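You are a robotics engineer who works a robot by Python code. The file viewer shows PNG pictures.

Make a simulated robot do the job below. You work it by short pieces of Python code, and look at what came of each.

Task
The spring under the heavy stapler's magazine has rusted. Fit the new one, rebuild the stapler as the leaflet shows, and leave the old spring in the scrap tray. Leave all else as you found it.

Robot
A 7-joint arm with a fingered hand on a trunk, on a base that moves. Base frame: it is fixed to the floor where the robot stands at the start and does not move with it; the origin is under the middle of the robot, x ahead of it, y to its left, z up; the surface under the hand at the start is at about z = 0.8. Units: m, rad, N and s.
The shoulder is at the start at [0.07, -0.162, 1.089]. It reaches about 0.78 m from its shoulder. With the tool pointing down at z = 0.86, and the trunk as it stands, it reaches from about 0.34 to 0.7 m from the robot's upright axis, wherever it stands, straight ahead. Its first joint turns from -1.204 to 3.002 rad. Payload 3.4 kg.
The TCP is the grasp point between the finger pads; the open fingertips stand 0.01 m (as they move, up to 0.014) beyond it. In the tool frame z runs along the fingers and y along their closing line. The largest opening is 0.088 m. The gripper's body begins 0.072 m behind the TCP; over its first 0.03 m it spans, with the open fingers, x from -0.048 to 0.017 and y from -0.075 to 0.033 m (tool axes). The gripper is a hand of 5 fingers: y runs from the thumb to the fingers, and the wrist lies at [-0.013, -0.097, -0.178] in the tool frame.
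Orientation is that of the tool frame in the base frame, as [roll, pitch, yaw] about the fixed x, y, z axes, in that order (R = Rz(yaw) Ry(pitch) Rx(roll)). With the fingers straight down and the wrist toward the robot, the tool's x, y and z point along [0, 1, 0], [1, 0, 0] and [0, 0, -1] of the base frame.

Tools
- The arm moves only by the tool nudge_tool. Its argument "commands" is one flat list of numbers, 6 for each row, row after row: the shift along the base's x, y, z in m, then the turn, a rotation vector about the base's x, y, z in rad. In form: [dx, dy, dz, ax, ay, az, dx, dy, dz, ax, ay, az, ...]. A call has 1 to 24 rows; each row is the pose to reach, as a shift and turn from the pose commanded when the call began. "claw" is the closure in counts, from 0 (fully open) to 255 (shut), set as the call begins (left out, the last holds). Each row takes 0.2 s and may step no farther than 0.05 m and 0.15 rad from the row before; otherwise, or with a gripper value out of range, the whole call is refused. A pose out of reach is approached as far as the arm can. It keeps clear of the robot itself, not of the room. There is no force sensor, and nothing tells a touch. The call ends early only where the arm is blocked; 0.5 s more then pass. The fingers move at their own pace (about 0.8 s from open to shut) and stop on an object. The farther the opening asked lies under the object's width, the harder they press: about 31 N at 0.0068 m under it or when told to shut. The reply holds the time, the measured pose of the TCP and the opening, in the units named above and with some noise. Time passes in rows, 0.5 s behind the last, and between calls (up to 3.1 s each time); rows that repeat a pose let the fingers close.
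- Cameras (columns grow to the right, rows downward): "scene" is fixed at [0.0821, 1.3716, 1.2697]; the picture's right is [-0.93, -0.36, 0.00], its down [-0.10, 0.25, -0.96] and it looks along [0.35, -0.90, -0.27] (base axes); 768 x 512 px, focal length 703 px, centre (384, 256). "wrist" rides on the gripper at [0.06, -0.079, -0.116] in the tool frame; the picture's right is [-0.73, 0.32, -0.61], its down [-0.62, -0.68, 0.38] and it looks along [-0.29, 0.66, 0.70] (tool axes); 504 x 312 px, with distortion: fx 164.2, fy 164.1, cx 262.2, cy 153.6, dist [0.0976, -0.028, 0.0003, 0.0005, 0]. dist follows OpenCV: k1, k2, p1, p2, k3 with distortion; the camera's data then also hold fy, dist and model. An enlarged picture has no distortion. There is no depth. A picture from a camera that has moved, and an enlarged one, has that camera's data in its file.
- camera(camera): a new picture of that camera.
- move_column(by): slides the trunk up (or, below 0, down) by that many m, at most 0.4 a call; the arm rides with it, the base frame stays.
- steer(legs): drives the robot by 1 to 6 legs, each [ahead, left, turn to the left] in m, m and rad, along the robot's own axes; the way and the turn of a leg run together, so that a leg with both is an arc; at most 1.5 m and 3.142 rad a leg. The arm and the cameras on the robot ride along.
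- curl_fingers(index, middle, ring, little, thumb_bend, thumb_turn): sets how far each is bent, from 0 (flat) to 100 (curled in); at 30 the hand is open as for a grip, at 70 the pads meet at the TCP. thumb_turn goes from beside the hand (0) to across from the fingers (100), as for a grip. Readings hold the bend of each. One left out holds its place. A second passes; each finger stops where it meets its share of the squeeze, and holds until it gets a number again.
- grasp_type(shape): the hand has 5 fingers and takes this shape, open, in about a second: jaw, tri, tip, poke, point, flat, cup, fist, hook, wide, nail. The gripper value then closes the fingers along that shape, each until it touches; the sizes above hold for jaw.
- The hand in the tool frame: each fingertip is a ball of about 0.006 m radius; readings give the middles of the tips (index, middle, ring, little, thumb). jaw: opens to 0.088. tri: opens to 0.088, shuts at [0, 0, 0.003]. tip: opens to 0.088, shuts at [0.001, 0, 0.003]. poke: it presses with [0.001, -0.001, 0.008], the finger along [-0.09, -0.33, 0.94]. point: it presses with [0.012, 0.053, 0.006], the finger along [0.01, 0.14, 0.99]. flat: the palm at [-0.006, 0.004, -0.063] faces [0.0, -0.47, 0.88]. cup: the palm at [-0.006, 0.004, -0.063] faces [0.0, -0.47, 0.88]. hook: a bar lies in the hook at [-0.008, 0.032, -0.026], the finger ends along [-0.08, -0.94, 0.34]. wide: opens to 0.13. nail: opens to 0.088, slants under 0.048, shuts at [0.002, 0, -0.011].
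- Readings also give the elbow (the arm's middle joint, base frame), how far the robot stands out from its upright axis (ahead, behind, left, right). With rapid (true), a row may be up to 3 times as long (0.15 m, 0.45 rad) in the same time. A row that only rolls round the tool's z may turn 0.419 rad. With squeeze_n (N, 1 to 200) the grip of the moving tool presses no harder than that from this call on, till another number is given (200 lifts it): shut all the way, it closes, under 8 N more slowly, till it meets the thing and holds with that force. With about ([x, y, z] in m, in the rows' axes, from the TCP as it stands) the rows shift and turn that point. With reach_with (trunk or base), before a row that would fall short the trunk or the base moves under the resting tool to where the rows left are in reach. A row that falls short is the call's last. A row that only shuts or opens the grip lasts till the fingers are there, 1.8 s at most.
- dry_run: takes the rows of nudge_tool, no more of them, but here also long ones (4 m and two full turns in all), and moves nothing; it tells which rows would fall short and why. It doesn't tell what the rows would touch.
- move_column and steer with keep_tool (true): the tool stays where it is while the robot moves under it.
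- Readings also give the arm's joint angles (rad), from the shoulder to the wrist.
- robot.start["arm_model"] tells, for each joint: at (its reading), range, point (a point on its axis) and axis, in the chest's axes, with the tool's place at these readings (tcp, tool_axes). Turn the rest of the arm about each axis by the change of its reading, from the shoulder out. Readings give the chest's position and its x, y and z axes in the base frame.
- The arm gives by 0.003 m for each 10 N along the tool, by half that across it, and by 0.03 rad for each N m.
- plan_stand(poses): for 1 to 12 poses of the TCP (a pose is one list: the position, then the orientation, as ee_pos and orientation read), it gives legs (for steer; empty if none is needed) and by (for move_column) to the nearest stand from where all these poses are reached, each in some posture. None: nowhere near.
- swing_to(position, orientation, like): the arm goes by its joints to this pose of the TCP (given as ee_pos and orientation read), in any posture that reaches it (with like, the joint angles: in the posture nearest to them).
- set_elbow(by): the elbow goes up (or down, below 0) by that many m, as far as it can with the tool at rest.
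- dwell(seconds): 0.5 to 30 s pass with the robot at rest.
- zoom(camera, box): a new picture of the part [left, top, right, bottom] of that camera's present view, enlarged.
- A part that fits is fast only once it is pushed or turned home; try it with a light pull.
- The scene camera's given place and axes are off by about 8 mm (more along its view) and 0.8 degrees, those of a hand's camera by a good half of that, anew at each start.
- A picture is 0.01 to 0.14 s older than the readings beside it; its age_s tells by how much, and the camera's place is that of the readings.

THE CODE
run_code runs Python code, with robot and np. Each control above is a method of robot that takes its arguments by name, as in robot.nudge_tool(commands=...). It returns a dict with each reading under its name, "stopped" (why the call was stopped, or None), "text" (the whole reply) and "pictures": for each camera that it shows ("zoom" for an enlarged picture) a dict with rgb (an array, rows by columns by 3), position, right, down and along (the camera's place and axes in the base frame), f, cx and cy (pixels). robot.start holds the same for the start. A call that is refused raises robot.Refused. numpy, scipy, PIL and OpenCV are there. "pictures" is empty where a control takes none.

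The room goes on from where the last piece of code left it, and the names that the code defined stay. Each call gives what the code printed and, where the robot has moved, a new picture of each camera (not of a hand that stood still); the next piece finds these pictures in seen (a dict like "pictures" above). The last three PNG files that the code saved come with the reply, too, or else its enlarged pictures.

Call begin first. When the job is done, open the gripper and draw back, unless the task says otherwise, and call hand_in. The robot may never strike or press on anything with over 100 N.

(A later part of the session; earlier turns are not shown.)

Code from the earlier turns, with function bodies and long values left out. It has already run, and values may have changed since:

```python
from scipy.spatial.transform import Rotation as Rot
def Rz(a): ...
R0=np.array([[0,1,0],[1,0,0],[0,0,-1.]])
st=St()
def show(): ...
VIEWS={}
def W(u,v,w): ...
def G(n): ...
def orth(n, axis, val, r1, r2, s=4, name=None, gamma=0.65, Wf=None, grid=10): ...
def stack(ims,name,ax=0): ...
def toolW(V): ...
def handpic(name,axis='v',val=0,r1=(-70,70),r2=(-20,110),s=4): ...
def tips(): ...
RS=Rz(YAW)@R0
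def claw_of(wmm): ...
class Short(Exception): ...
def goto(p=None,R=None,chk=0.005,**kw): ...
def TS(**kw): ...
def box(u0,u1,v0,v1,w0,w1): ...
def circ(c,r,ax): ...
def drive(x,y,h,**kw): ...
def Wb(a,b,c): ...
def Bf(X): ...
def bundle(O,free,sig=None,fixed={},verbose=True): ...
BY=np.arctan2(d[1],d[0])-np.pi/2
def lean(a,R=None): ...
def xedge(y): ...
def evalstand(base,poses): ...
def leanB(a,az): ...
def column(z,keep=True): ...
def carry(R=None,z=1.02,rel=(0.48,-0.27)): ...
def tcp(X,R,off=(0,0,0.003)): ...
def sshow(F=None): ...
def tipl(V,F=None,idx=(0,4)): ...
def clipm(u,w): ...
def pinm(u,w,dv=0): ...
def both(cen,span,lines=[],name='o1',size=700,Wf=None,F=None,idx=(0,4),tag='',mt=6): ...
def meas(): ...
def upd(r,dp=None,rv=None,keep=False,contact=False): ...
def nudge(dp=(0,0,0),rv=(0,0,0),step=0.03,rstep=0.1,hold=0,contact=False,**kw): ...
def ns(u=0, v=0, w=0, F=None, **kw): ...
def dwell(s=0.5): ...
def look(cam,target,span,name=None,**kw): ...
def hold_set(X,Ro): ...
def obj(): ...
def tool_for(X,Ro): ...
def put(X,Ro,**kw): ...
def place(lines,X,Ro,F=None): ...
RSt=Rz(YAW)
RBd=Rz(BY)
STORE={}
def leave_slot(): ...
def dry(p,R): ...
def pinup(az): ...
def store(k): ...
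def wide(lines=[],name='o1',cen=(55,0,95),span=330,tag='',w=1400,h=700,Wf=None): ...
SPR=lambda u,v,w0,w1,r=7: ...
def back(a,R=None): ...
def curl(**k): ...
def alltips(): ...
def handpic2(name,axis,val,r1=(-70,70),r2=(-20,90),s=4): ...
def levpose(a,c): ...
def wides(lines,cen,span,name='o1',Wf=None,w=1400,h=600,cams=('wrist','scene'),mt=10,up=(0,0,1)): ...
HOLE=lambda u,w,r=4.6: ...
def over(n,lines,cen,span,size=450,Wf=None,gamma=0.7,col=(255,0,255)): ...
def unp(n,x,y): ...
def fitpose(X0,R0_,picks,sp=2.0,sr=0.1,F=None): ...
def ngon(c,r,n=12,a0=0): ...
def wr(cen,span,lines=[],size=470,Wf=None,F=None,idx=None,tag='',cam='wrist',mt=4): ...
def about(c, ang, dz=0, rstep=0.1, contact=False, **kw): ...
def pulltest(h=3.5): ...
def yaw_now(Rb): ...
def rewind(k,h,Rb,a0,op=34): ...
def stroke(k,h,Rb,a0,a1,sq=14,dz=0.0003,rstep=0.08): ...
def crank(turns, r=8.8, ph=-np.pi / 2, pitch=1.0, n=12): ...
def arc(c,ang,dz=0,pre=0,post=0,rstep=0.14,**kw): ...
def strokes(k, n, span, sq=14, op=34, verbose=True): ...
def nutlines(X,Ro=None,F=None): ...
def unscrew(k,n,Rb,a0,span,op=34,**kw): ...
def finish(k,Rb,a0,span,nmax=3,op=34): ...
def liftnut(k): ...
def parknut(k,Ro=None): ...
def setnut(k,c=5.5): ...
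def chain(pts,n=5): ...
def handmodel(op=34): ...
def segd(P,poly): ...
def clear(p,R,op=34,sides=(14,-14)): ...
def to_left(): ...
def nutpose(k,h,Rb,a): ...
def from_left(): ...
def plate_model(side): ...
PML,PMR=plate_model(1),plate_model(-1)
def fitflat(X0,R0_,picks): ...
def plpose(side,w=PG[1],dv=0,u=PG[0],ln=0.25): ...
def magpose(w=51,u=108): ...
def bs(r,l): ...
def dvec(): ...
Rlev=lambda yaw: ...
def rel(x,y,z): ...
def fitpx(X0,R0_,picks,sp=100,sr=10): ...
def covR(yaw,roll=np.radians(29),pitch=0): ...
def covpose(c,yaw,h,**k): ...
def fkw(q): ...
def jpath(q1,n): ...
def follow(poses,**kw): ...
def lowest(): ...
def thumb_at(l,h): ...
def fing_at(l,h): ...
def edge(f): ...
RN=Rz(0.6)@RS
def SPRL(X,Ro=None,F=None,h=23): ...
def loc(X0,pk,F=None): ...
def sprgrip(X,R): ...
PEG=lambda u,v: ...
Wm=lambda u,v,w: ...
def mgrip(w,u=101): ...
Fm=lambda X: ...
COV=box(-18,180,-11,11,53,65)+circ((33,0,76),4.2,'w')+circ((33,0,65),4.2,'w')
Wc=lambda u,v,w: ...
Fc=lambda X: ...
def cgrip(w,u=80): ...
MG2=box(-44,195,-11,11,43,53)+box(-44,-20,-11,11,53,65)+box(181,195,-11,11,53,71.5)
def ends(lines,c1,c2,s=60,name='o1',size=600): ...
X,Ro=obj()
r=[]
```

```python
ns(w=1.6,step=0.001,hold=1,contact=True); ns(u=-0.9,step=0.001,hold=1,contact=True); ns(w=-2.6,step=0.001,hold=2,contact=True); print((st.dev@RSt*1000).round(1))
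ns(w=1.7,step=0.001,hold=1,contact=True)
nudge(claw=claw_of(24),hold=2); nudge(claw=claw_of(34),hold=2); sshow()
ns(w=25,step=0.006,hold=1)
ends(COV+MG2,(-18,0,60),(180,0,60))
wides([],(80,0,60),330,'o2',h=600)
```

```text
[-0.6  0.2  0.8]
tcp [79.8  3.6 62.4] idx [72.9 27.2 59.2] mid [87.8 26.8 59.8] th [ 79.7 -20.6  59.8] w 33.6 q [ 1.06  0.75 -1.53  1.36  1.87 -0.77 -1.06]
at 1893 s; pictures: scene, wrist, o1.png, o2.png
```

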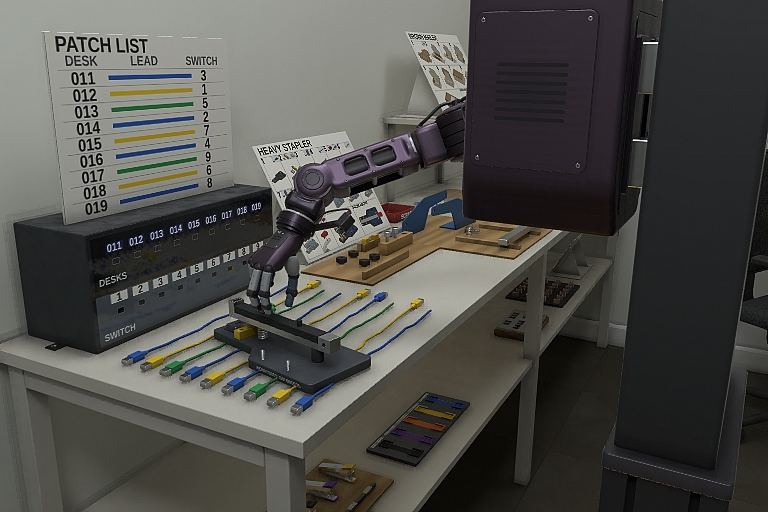

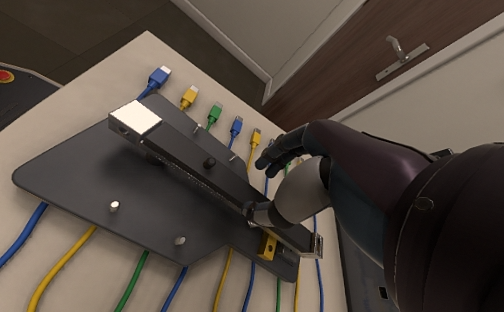

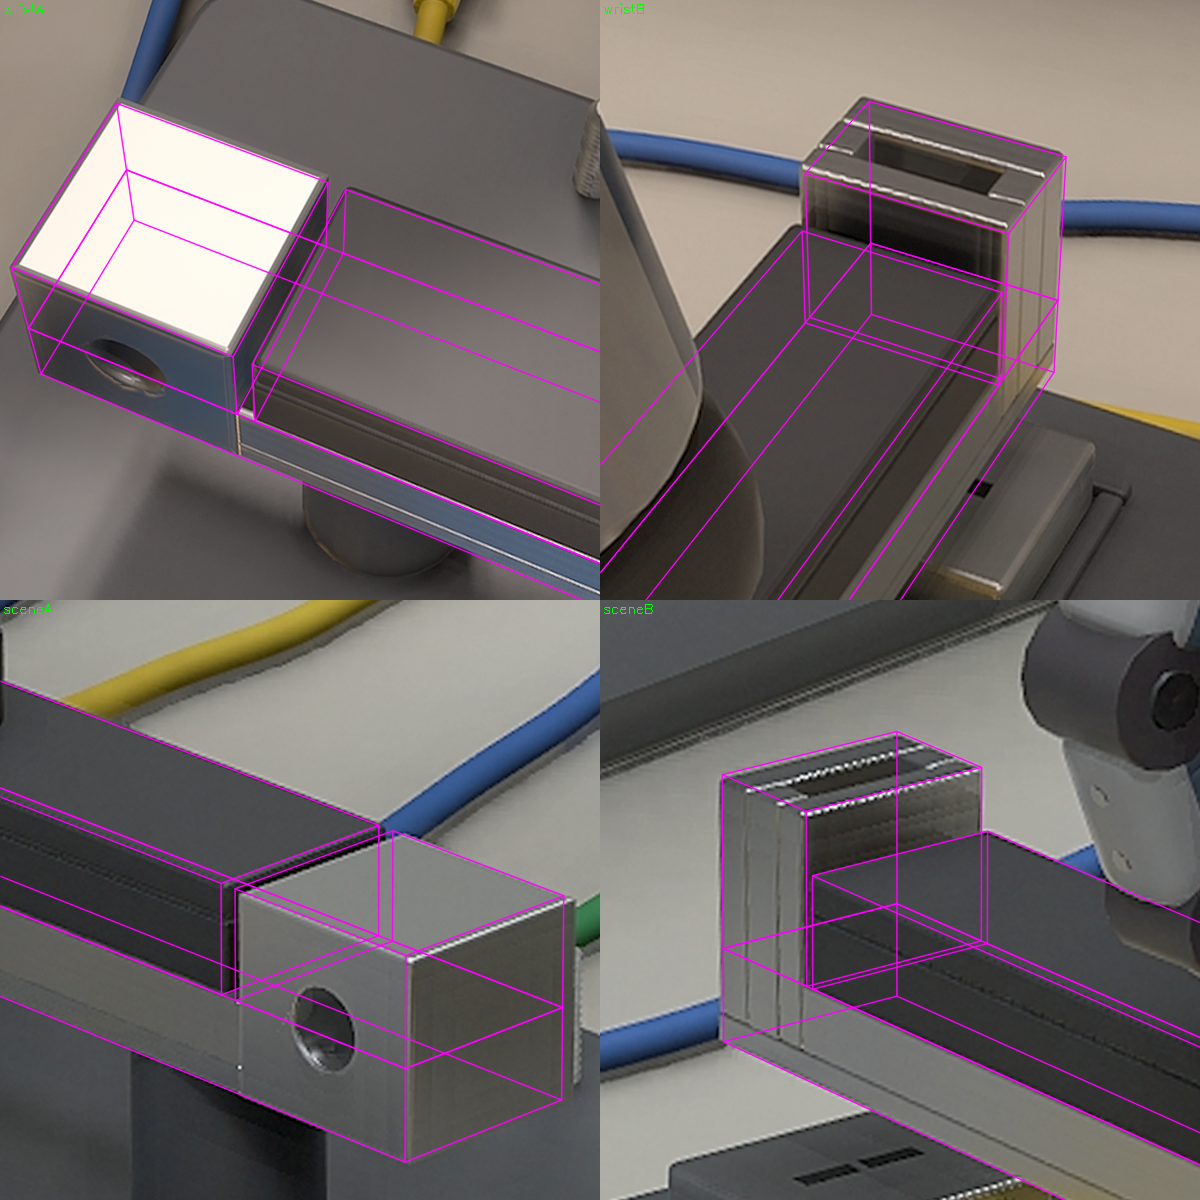

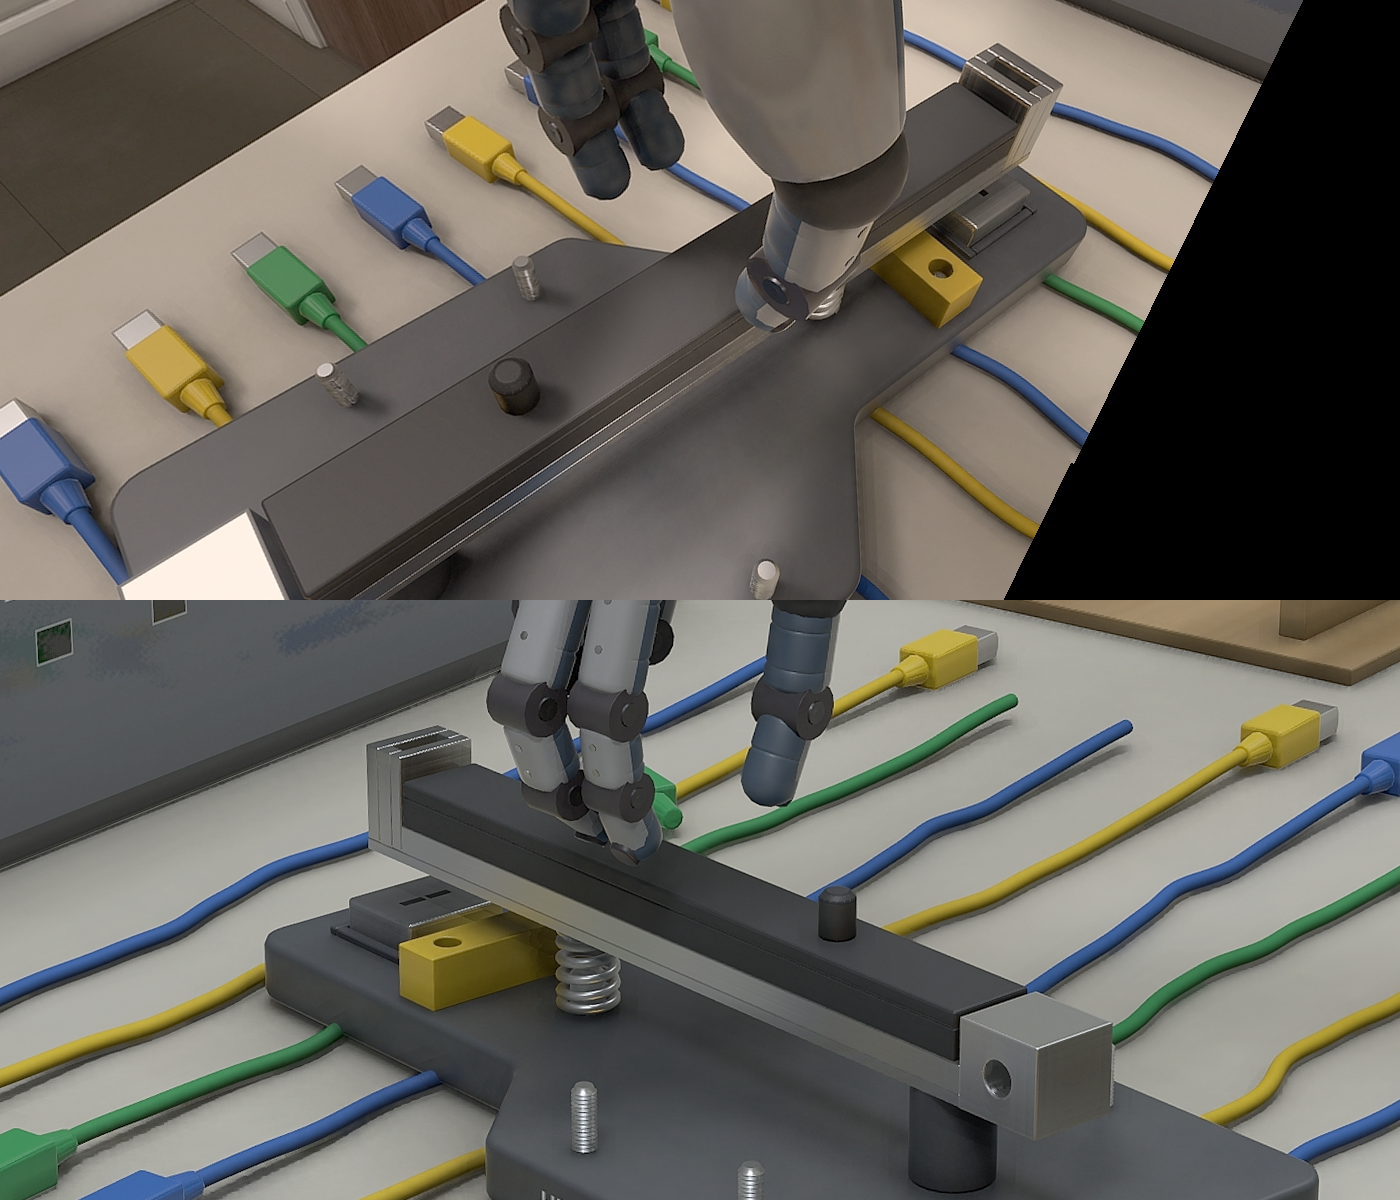

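```python
SL=box(185.7,190.3,-7,7,71.5,71.5)
ends(COV+MG2+SL,(33,0,70),(188,0,71),s=40)
for t,n in (('A','peg2'),('B','slot')):
    VIEWS['wrist_'+n]=VIEWS['wrist'+t]; VIEWS['scene_'+n]=VIEWS['scene'+t]
ims=[over(n,[],(-95,-300,15),160,700,Wf=Wb) for n in ('FB1','FB2')]
stack(ims,'o2',1)
stack([orth('FB1','w',8.3,(-160,-20),(-370,-230),s=5,Wf=Wb),orth('FB2','w',8.3,(-160,-20),(-370,-230),s=5,Wf=Wb)],'o3',1)
```

```text
at 1893 s; pictures: o1.png, o2.png, o3.png
```

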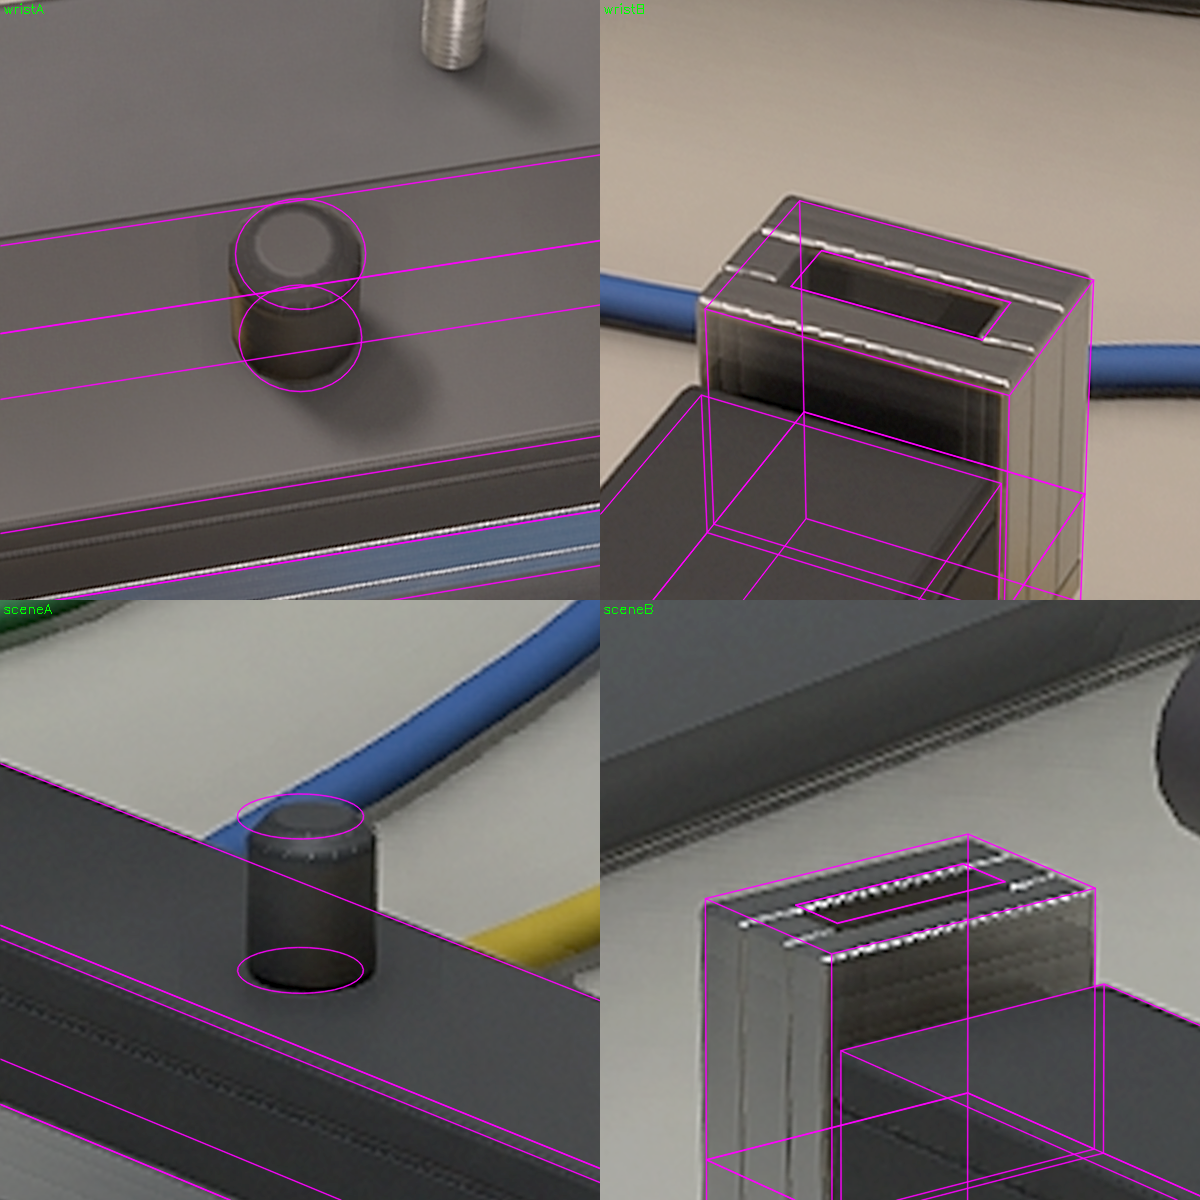

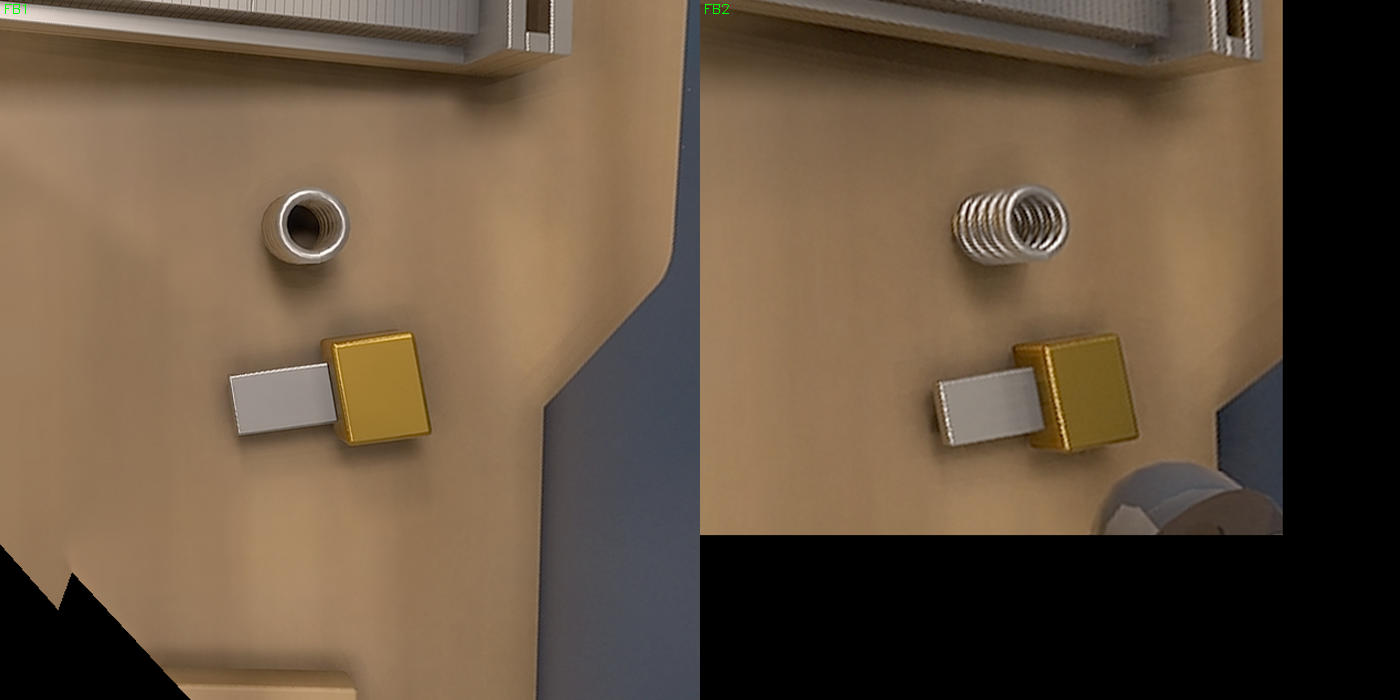

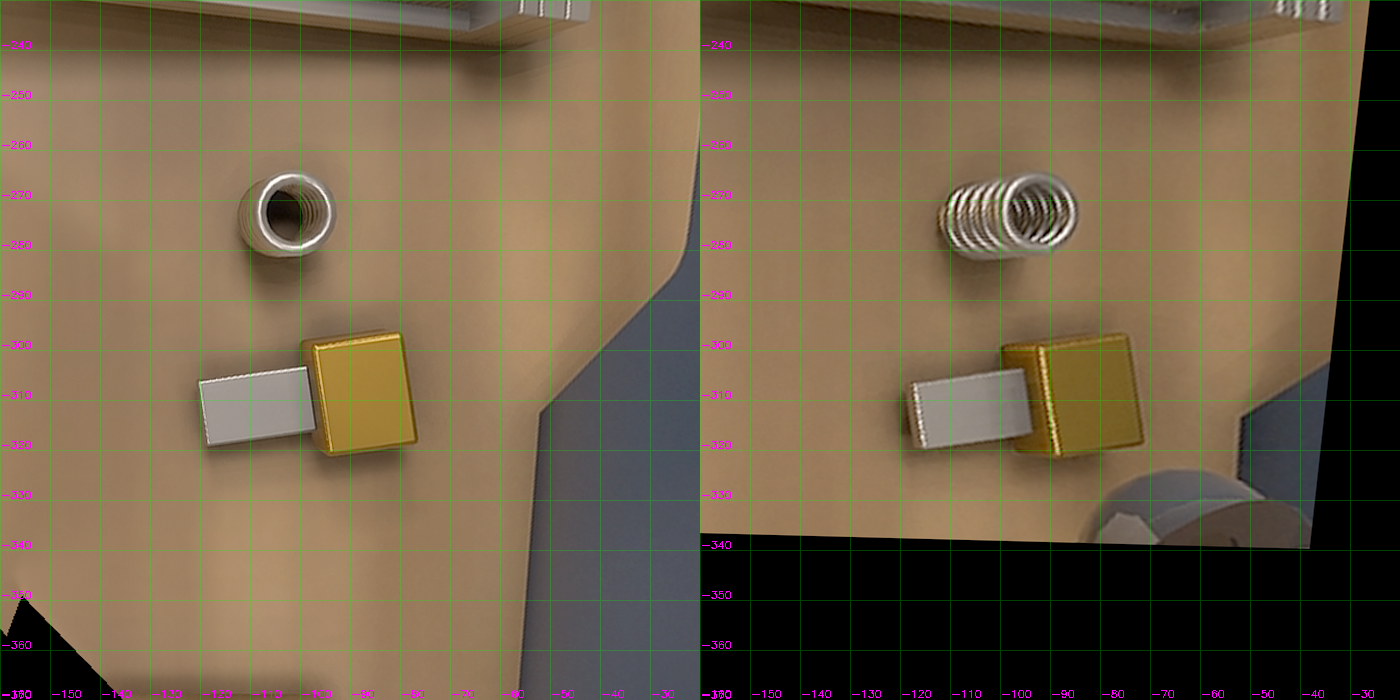

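```python
PEG2=loc(W(33,0,76),[('wristA',(294,243)),('sceneA',(313,216))])
for k in ('plL','plR'):
    X,Ro=STORE[k]['rest']; print(k,Bf(X).round(1),np.degrees(Rot.from_matrix(RBd.T@Ro).as_rotvec()).round(1))
    print(np.round(place((PML if k=='plL' else PMR)[:1],X,Ro,Bf)[0]).tolist())
    print(np.round(place((PML if k=='plL' else PMR)[2:3],X,Ro,Bf)[0]).tolist())
print(BY,np.degrees(BY),Wb(-104.5,-273.5,32))
SPL=loc(Wb(-104,-273,32),[('FB1',(314,226)),('FB2',(1034-700,221))],Bf)
```

```text
shift [-0.7   0.1   0.46] rot deg [0. 0. 0.] res mm [-0.32  0.41 -0.46 -0.23]
[32.3   0.1  76.46]
plL [  16.3 -199.4  -14. ] [ -0.   -0.  -91.8]
[[33.0, -148.0, 9.0], [33.0, -148.0, 52.0], [30.0, -265.0, 96.0], [25.0, -412.0, 96.0], [25.0, -416.0, 91.0], [25.0, -416.0, 74.0], [25.0, -410.0, 71.0], [28.0, -304.0, 61.0], [29.0, -273.0, 6.0]]
[[33.0, -148.0, 9.0], [84.0, -150.0, 9.0], [80.0, -274.0, 9.0], [29.0, -273.0, 9.0]]
plR [ -70.5 -384.3  -14. ] [ 0.   0.  85.6]
[[-59.0, -437.0, 9.0], [-59.0, -437.0, 52.0], [-50.0, -321.0, 96.0], [-39.0, -174.0, 96.0], [-39.0, -170.0, 91.0], [-39.0, -170.0, 74.0], [-39.0, -176.0, 71.0], [-47.0, -282.0, 61.0], [-50.0, -313.0, 6.0]]
[[-59.0, -437.0, 9.0], [-9.0, -441.0, 9.0], [1.0, -316.0, 9.0], [-50.0, -313.0, 9.0]]
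-0.13802702123806188 -7.908365775703524 [ 0.5037 -0.4469  0.832 ]
shift [-0.19 -0.83 -4.19] rot deg [0. 0. 0.] res mm [ 0.    0.12 -0.   -0.11]
[-104.37 -273.77   27.81]
at 1893 s; pictures: none, as the robot has not moved
```

```python
goto(W(70,0,190),step=0.03)
RB0=Rz(BY)@R0; print(R0)
carry(Rz(0.25)@RB0)
drive(0.0,-0.15,-0.135); column(1.24); show()
print(evalstand((0.0,-0.15,-0.135,1.24),[sprgrip(Wb(-104.4,-273.8,26),Rz(a)@RB0) for a in (0,0.25,0.5)]))
nudge(claw=claw_of(26))
goto(*sprgrip(Wb(-104.4,-273.8,75),RB0),hold=1); sshow(Bf)
SPL=Wb(-104.4,-273.8,8.3)
both((-100,-285,25),130,SPRL(SPL,RBd,Bf,24),Wf=Wb,F=Bf,tag='_ls')
```

```text
[[ 0.  1.  0.]
 [ 1.  0.  0.]
 [ 0.  0. -1.]]
t 1903.1 p [ 0.4406 -0.4834  1.0197] rpy [3.137, 0.002, 1.694] w 0.0336 q [ 1.37   1.306 -1.487  2.04   1.115 -0.937  0.607] base [-0.0, -0.1607, -0.131] chest z 1.2395
[0.6, 0.74, 0.83]
tcp [-104.1 -273.4   76.3] idx [ -85.  -266.3   73.5] mid [ -85.3 -281.9   74. ] th [-123.6 -273.4   74.4] w 27.8 q [ 1.09  0.93 -1.55  1.7   0.62 -0.89  1.13]
at 1906 s; pictures: scene, wrist, o1.png
```

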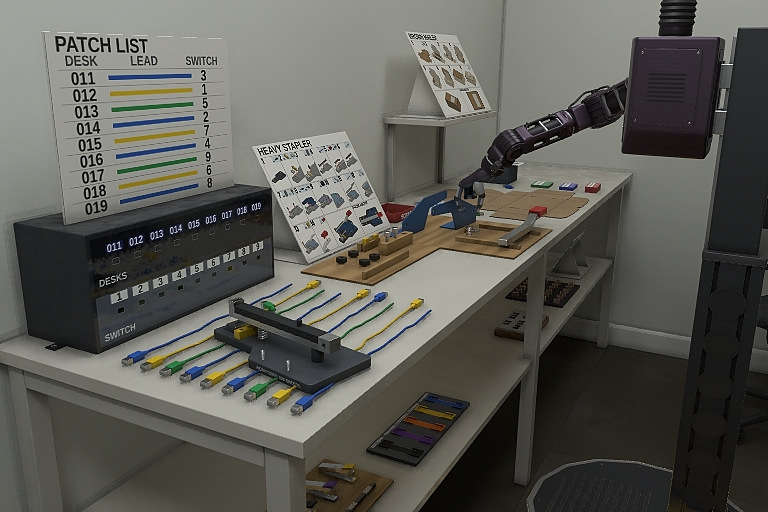

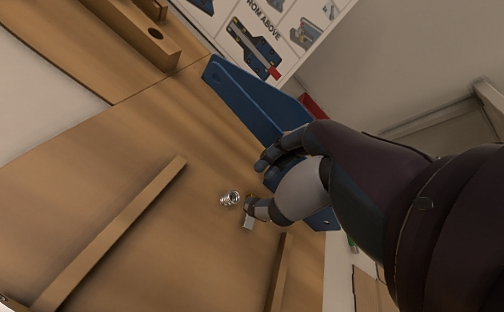

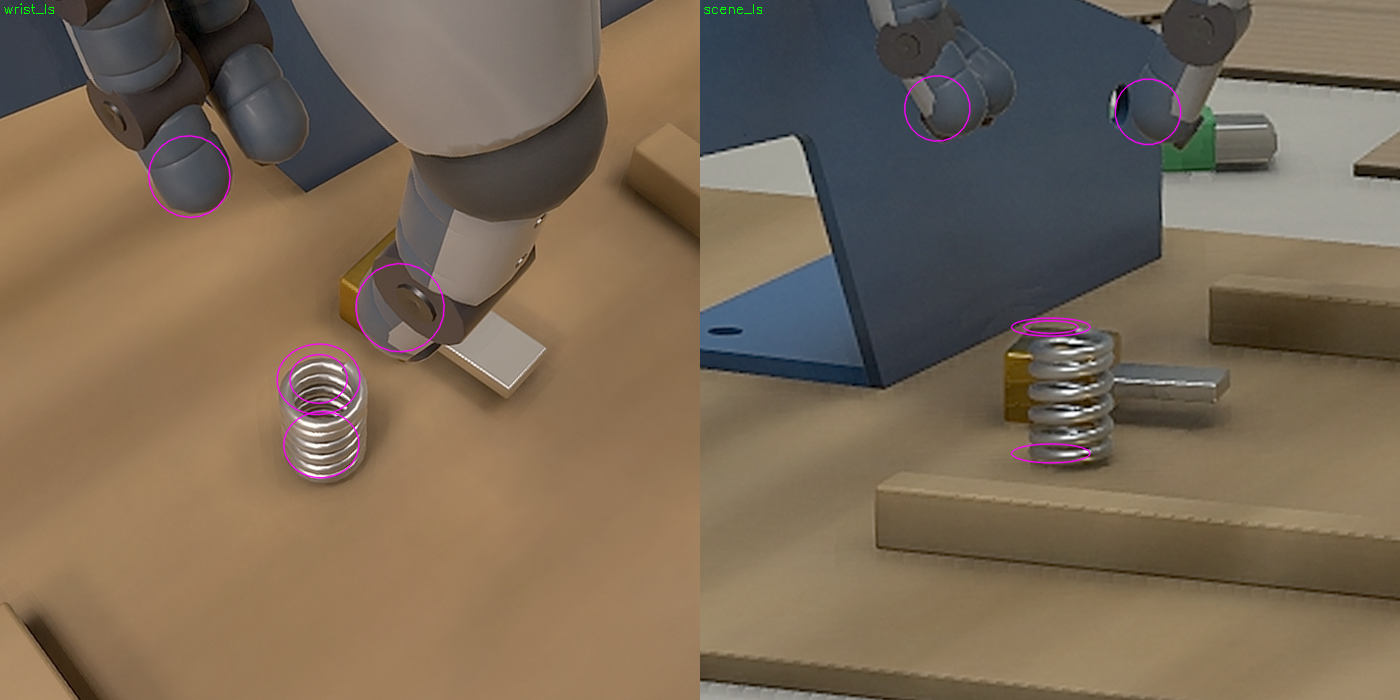

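```python
T1=loc(Wb(-104,-273,31),[('FB1',(314,226)),('FB2',(334,221)),('wrist_ls',(321,394))],Bf)
T2=loc(Wb(-104,-273,31),[('scene_ls',(1071-8,335)),('wrist_ls',(321,394))],Bf)
SPL=Wb(-105.3,-274.0,7.5)
goto(*sprgrip(Wb(-105.3,-274,42),RB0),step=0.01,hold=1); sshow(Bf)
both((-105,-274,25),80,SPRL(SPL,RBd,Bf,23),Wf=Wb,F=Bf,tag='_ls2',idx=(0,1,4))
```

```text
shift [-0.34 -0.9  -3.33] rot deg [0. 0. 0.] res mm [-0.19  0.16 -0.24 -0.07 -0.33 -0.33]
[-104.53 -273.81   27.67]
shift [-3.13 -0.18  0.32] rot deg [0. 0. 0.] res mm [-0.29 -0.1   0.25  0.19]
[-107.09 -272.51   31.32]
tcp [-104.5 -273.8   44.5] idx [ -85.4 -266.7   41.7] mid [ -85.7 -282.3   42.2] th [-124.  -274.    42.6] w 27.8 q [ 1.03  0.89 -1.55  1.62  0.56 -0.83  1.15]
at 1907 s; pictures: scene, wrist, o1.png
```

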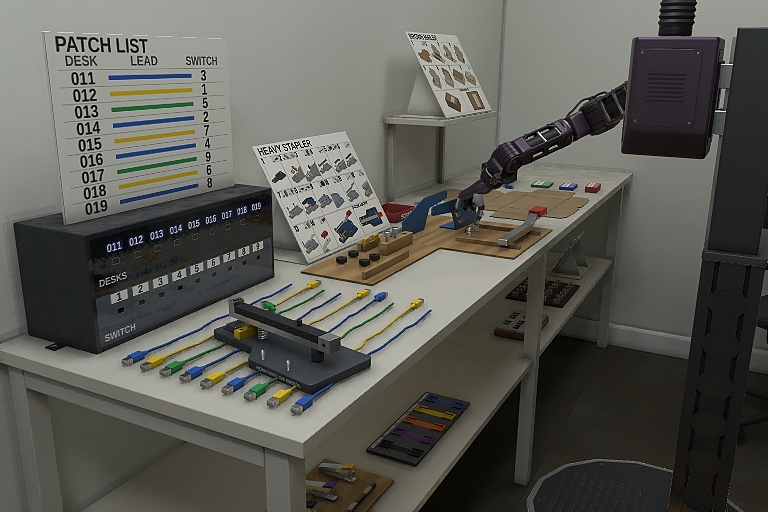

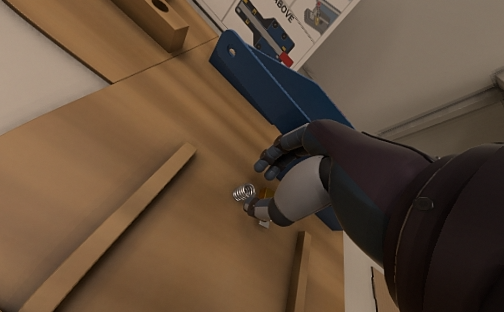

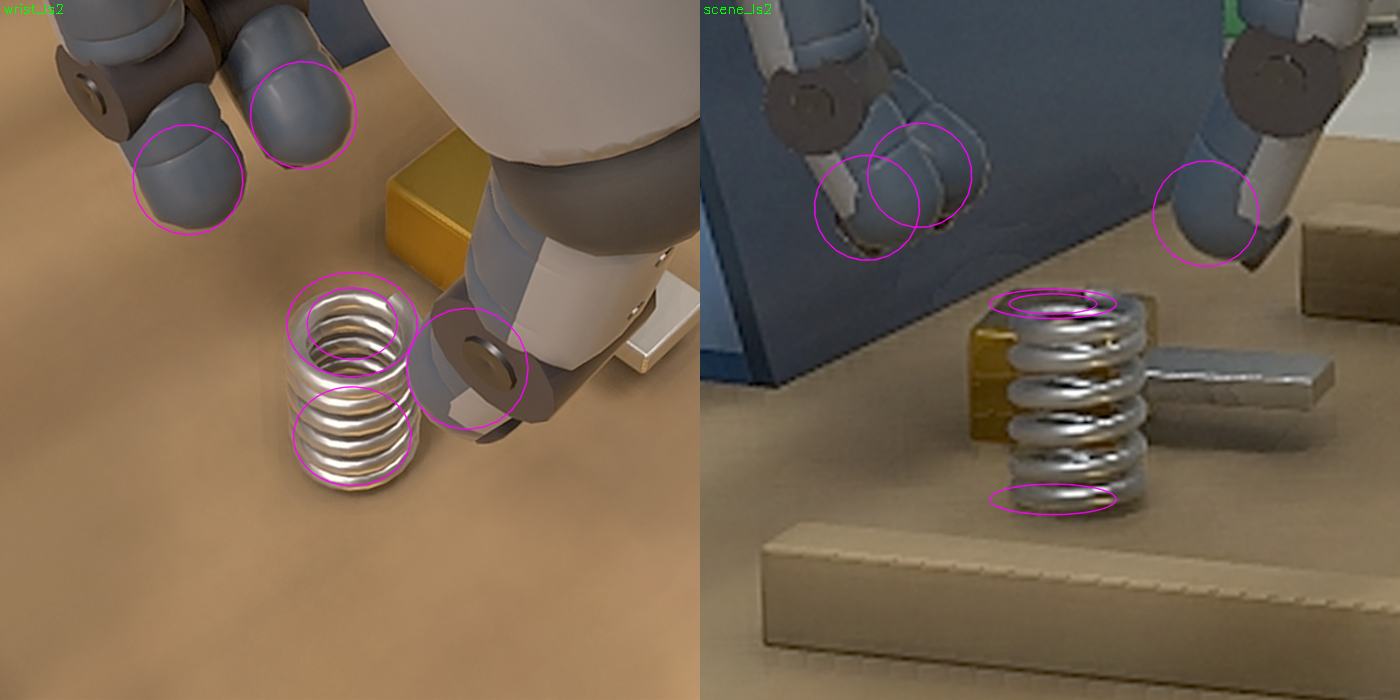

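```python
goto(*sprgrip(Wb(-105.6,-273.6,25),RB0),step=0.004,hold=1); sshow(Bf)
nudge(claw=claw_of(20),hold=2)
nudge(claw=255,squeeze_n=9,hold=4); sshow(Bf); alltips()
hold_set(Wb(-105.8,-273.6,7.5),RBd)
nudge((0,0,0.008),step=0.002); nudge((0,0,0.03),step=0.01,hold=1); alltips()
X,Ro=obj()
both(tuple(Bf(X)+[0,0,14]),70,SPRL(X,Ro,Bf,23),Wf=Wb,F=Bf,tag='_ls3',idx=(0,1,4))
```

```text
tcp [-104.  -274.    27.8] idx [ -84.9 -266.9   25. ] mid [ -85.2 -282.5   25.5] th [-123.5 -274.1   25.9] w 27.8 q [ 1.    0.87 -1.54  1.58  0.53 -0.79  1.16]
tcp [-104.  -274.    27.8] idx [ -95.  -266.6   25.2] mid [ -93.9 -280.5   24.5] th [-114.5 -273.7   25.2] w 7.0 q [ 1.    0.87 -1.55  1.58  0.53 -0.79  1.16]
[[7.4, 9.0, 2.6], [-6.5, 10.1, 3.3], [-19.6, -5.1, -53.0], [-30.9, -5.6, -58.7], [0.3, -10.5, 2.6]] [66.0, 67.0, 100.0, 100.0, 67.0, 100.0]
[[7.6, 11.0, 4.6], [-6.5, 10.1, 3.3], [-21.1, -4.0, -55.3], [-30.4, -3.5, -59.6], [0.9, -10.2, 1.5]] [66.0, 67.0, 100.0, 100.0, 67.0, 100.0]
at 1914 s; pictures: scene, wrist, o1.png
```

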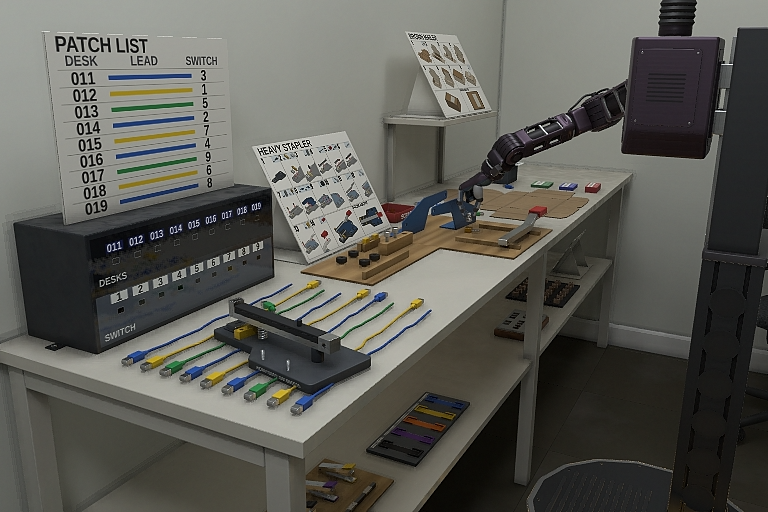

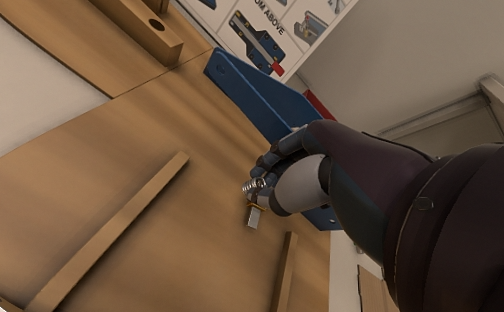

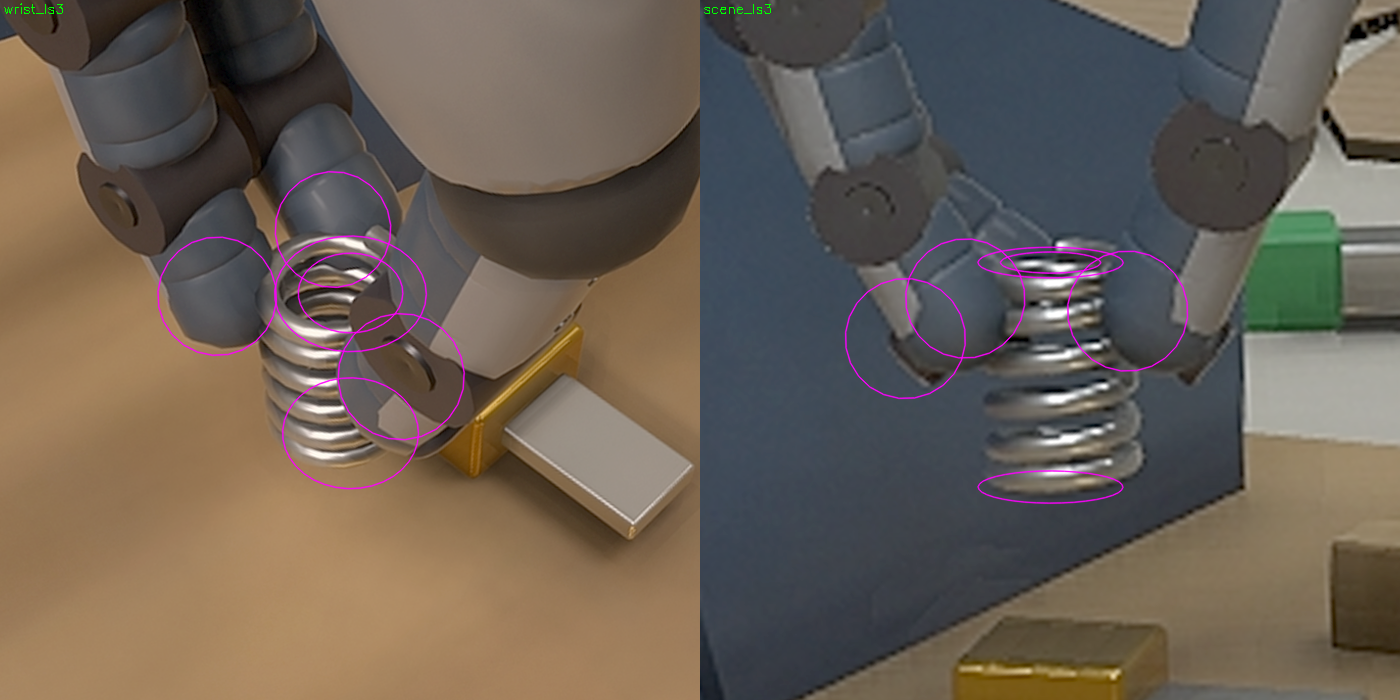

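```python
goto(st.p+np.array([0,0,0.11]),step=0.03)
carry(Rz(0.35)@RB0,z=1.0)
column(1.29,keep=True)
drive(0.11,0.68,-0.2); show()
print(evalstand((0.11,0.68,-0.2,1.29),[sprgrip(W(32,0,85),Rz(a)@RS) for a in (0.3,0.6,0.9)]))
Rt=RN
def sp_to(P,R,**kw): return goto(np.array(P)-R@st.held[0],R,**kw)
sp_to(W(32.3,0.1,130),Rt); sp_to(W(32.3,0.1,84),Rt,step=0.015,hold=1); sshow()
X,Ro=obj()
PG2=circ((32.3,0.1,76.3),2.6,'w')+circ((32.3,0.1,74.6),4.2,'w')+circ((32.3,0.1,65),4.2,'w')
both((32,0,88),70,SPRL(X,Ro,None,23)+PG2,tag='_ls4',idx=())
```

```text
t 1922.9 p [0.5289 0.3138 0.9999] rpy [3.135, -0.003, 1.704] w 0.0074 q [ 1.257  1.281 -1.583  1.929  1.068 -0.709  0.499] base [0.1166, 0.6826, -0.208] chest z 1.286
[0.45, 0.63, 0.75]
tcp [ 33.6   1.2 103.8] idx [ 38.   12.7 101.3] mid [ 45.3   0.1 100.8] th [ 25.4  -4.3 100.6] w 7.4 q [ 1.02  0.9  -1.58  1.86  0.6  -0.76  0.86]
at 1926 s; pictures: scene, wrist, o1.png
```

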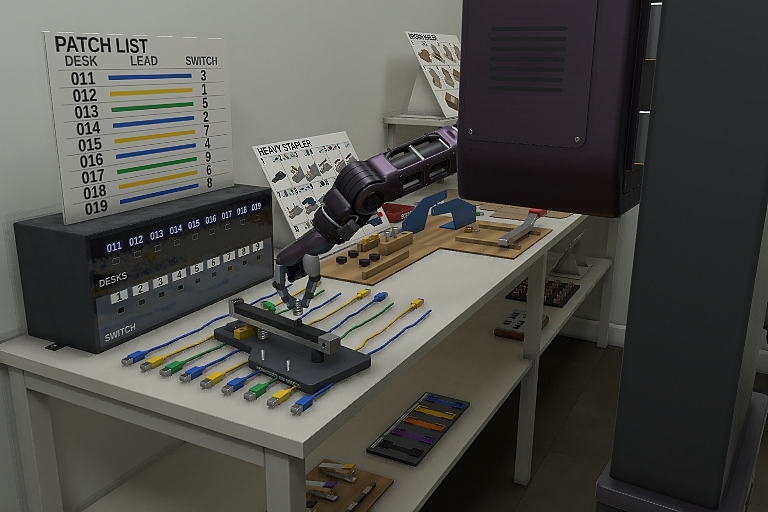

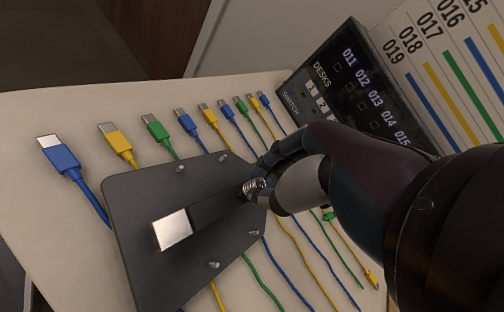

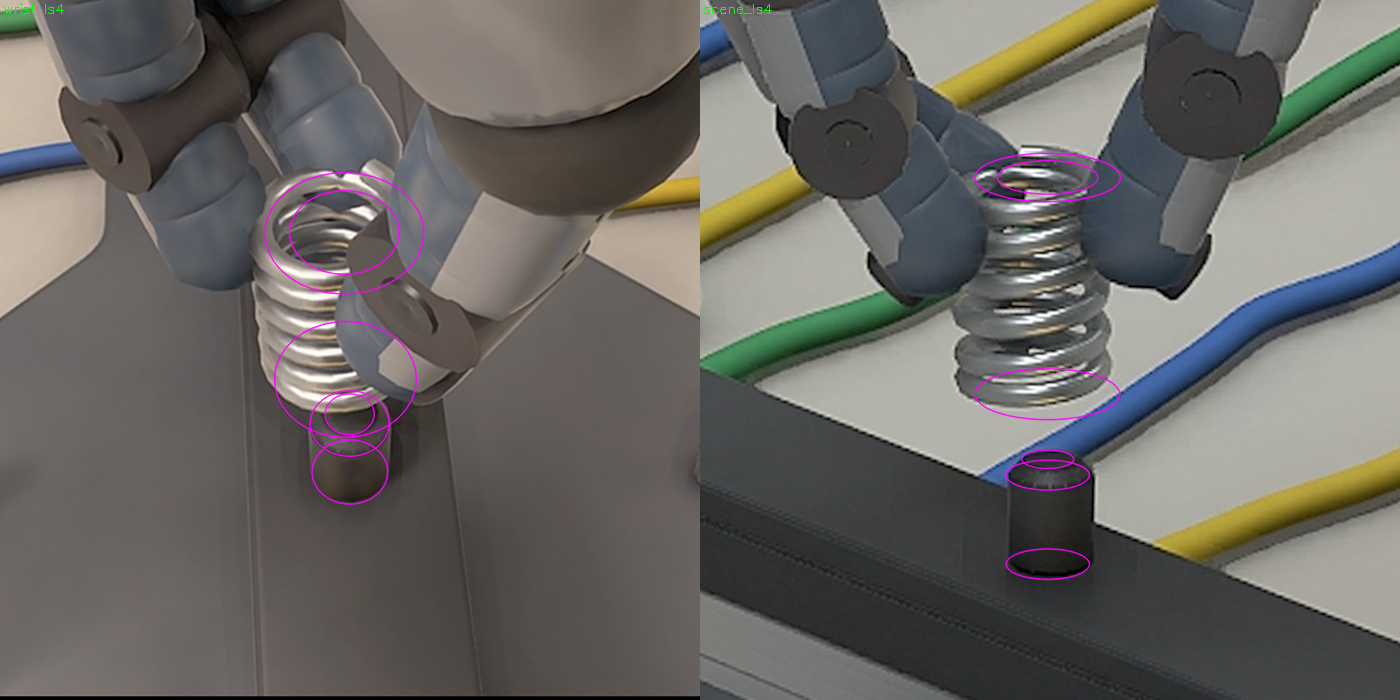

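```python
B=loc(X,[('wrist_ls4',(335,357)),('scene_ls4',(1034-3,382))])
T=loc(X+np.array([0,0,0.023]),[('wrist_ls4',(330,231)),('scene_ls4',(1036-3,172))])
hold_set(B,RBd)
sp_to(W(32.3,0.1,78.5),Rt,step=0.003,hold=2); X,Ro=obj()
both((32,0,84),60,SPRL(X,RSt,None,23)+PG2,tag='_ls5',idx=())
```

```text
shift [1.69 0.81 1.07] rot deg [0. 0. 0.] res mm [ 0.09  0.14 -0.14 -0.09]
[33.56  1.34 84.59]
shift [0.01 1.44 0.61] rot deg [0. 0. 0.] res mm [-0.19 -0.33  0.31  0.23]
[ 31.88   1.98 107.12]
at 1927 s; pictures: scene, wrist, o1.png
```

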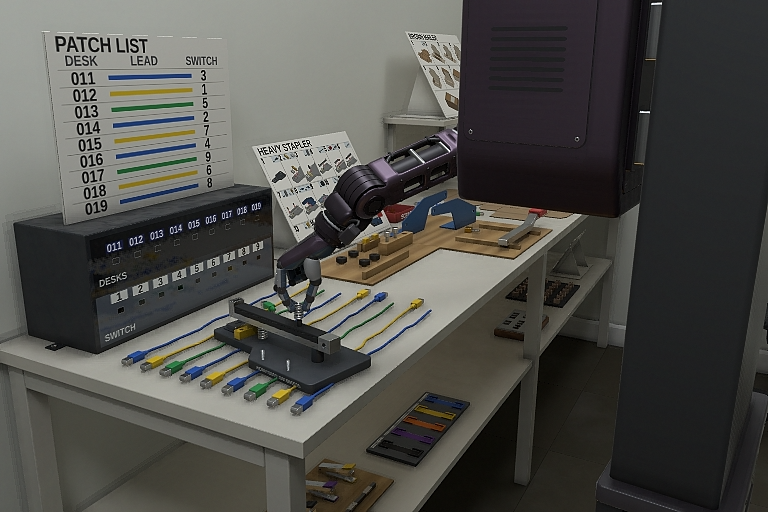

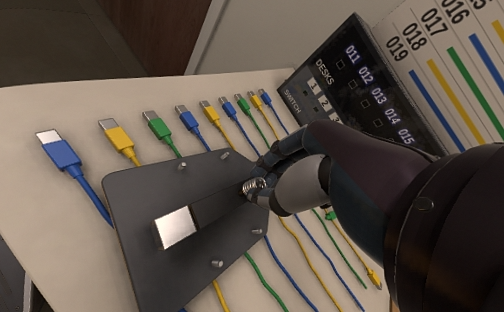

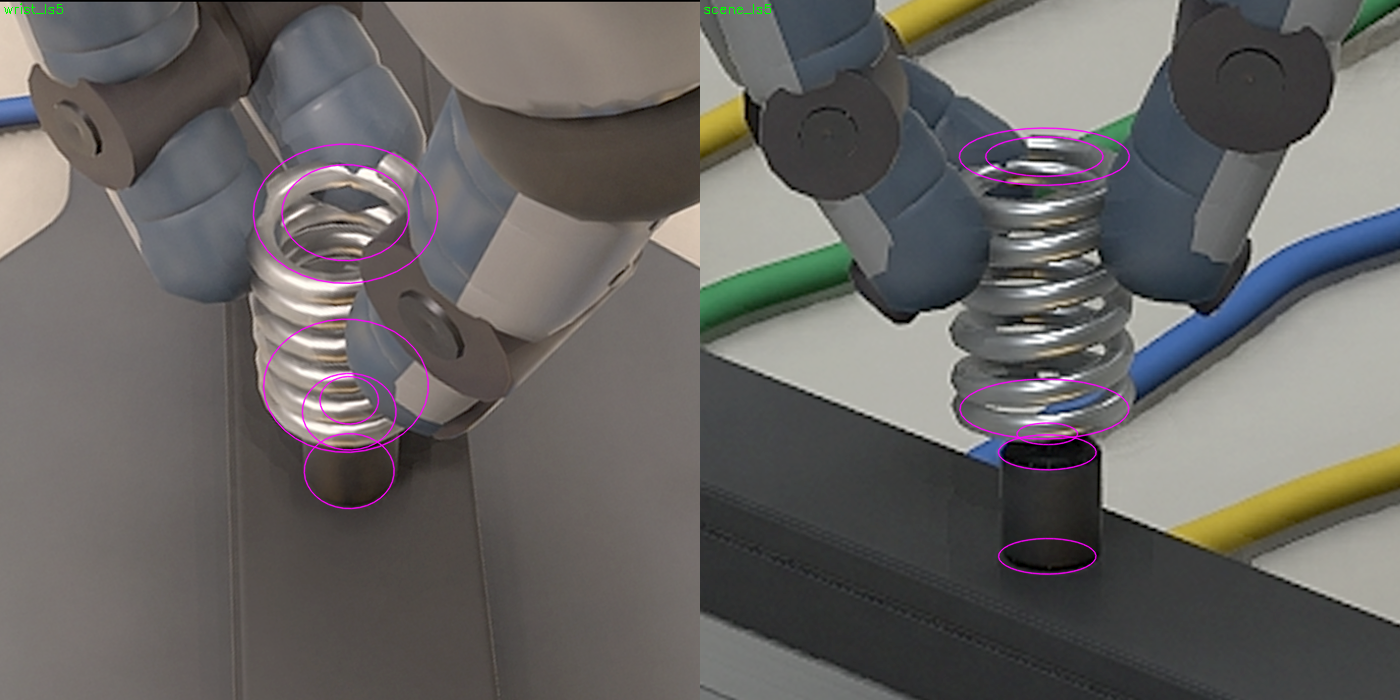

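```python
for w in (75,72,69,66.5):
    sp_to(W(31.9,-0.2,w),Rt,step=0.0015,hold=1); print(w,(st.dev@RSt*1000).round(1))
ns(w=-1.5,step=0.001,hold=2,contact=True); print((st.dev@RSt*1000).round(1)); X,Ro=obj()
both((32,0,76),60,SPRL(X,RSt,None,23),tag='_ls5',idx=())
```

```text
75 [0.5 0.  0.3]
72 [-0.2  0.1 -0.6]
69 [ 0.1 -0.9 -0.5]
66.5 [ 0.9 -0.3 -0.6]
[ 0.8 -0.3  0.6]
at 1931 s; pictures: scene, wrist, o1.png
```

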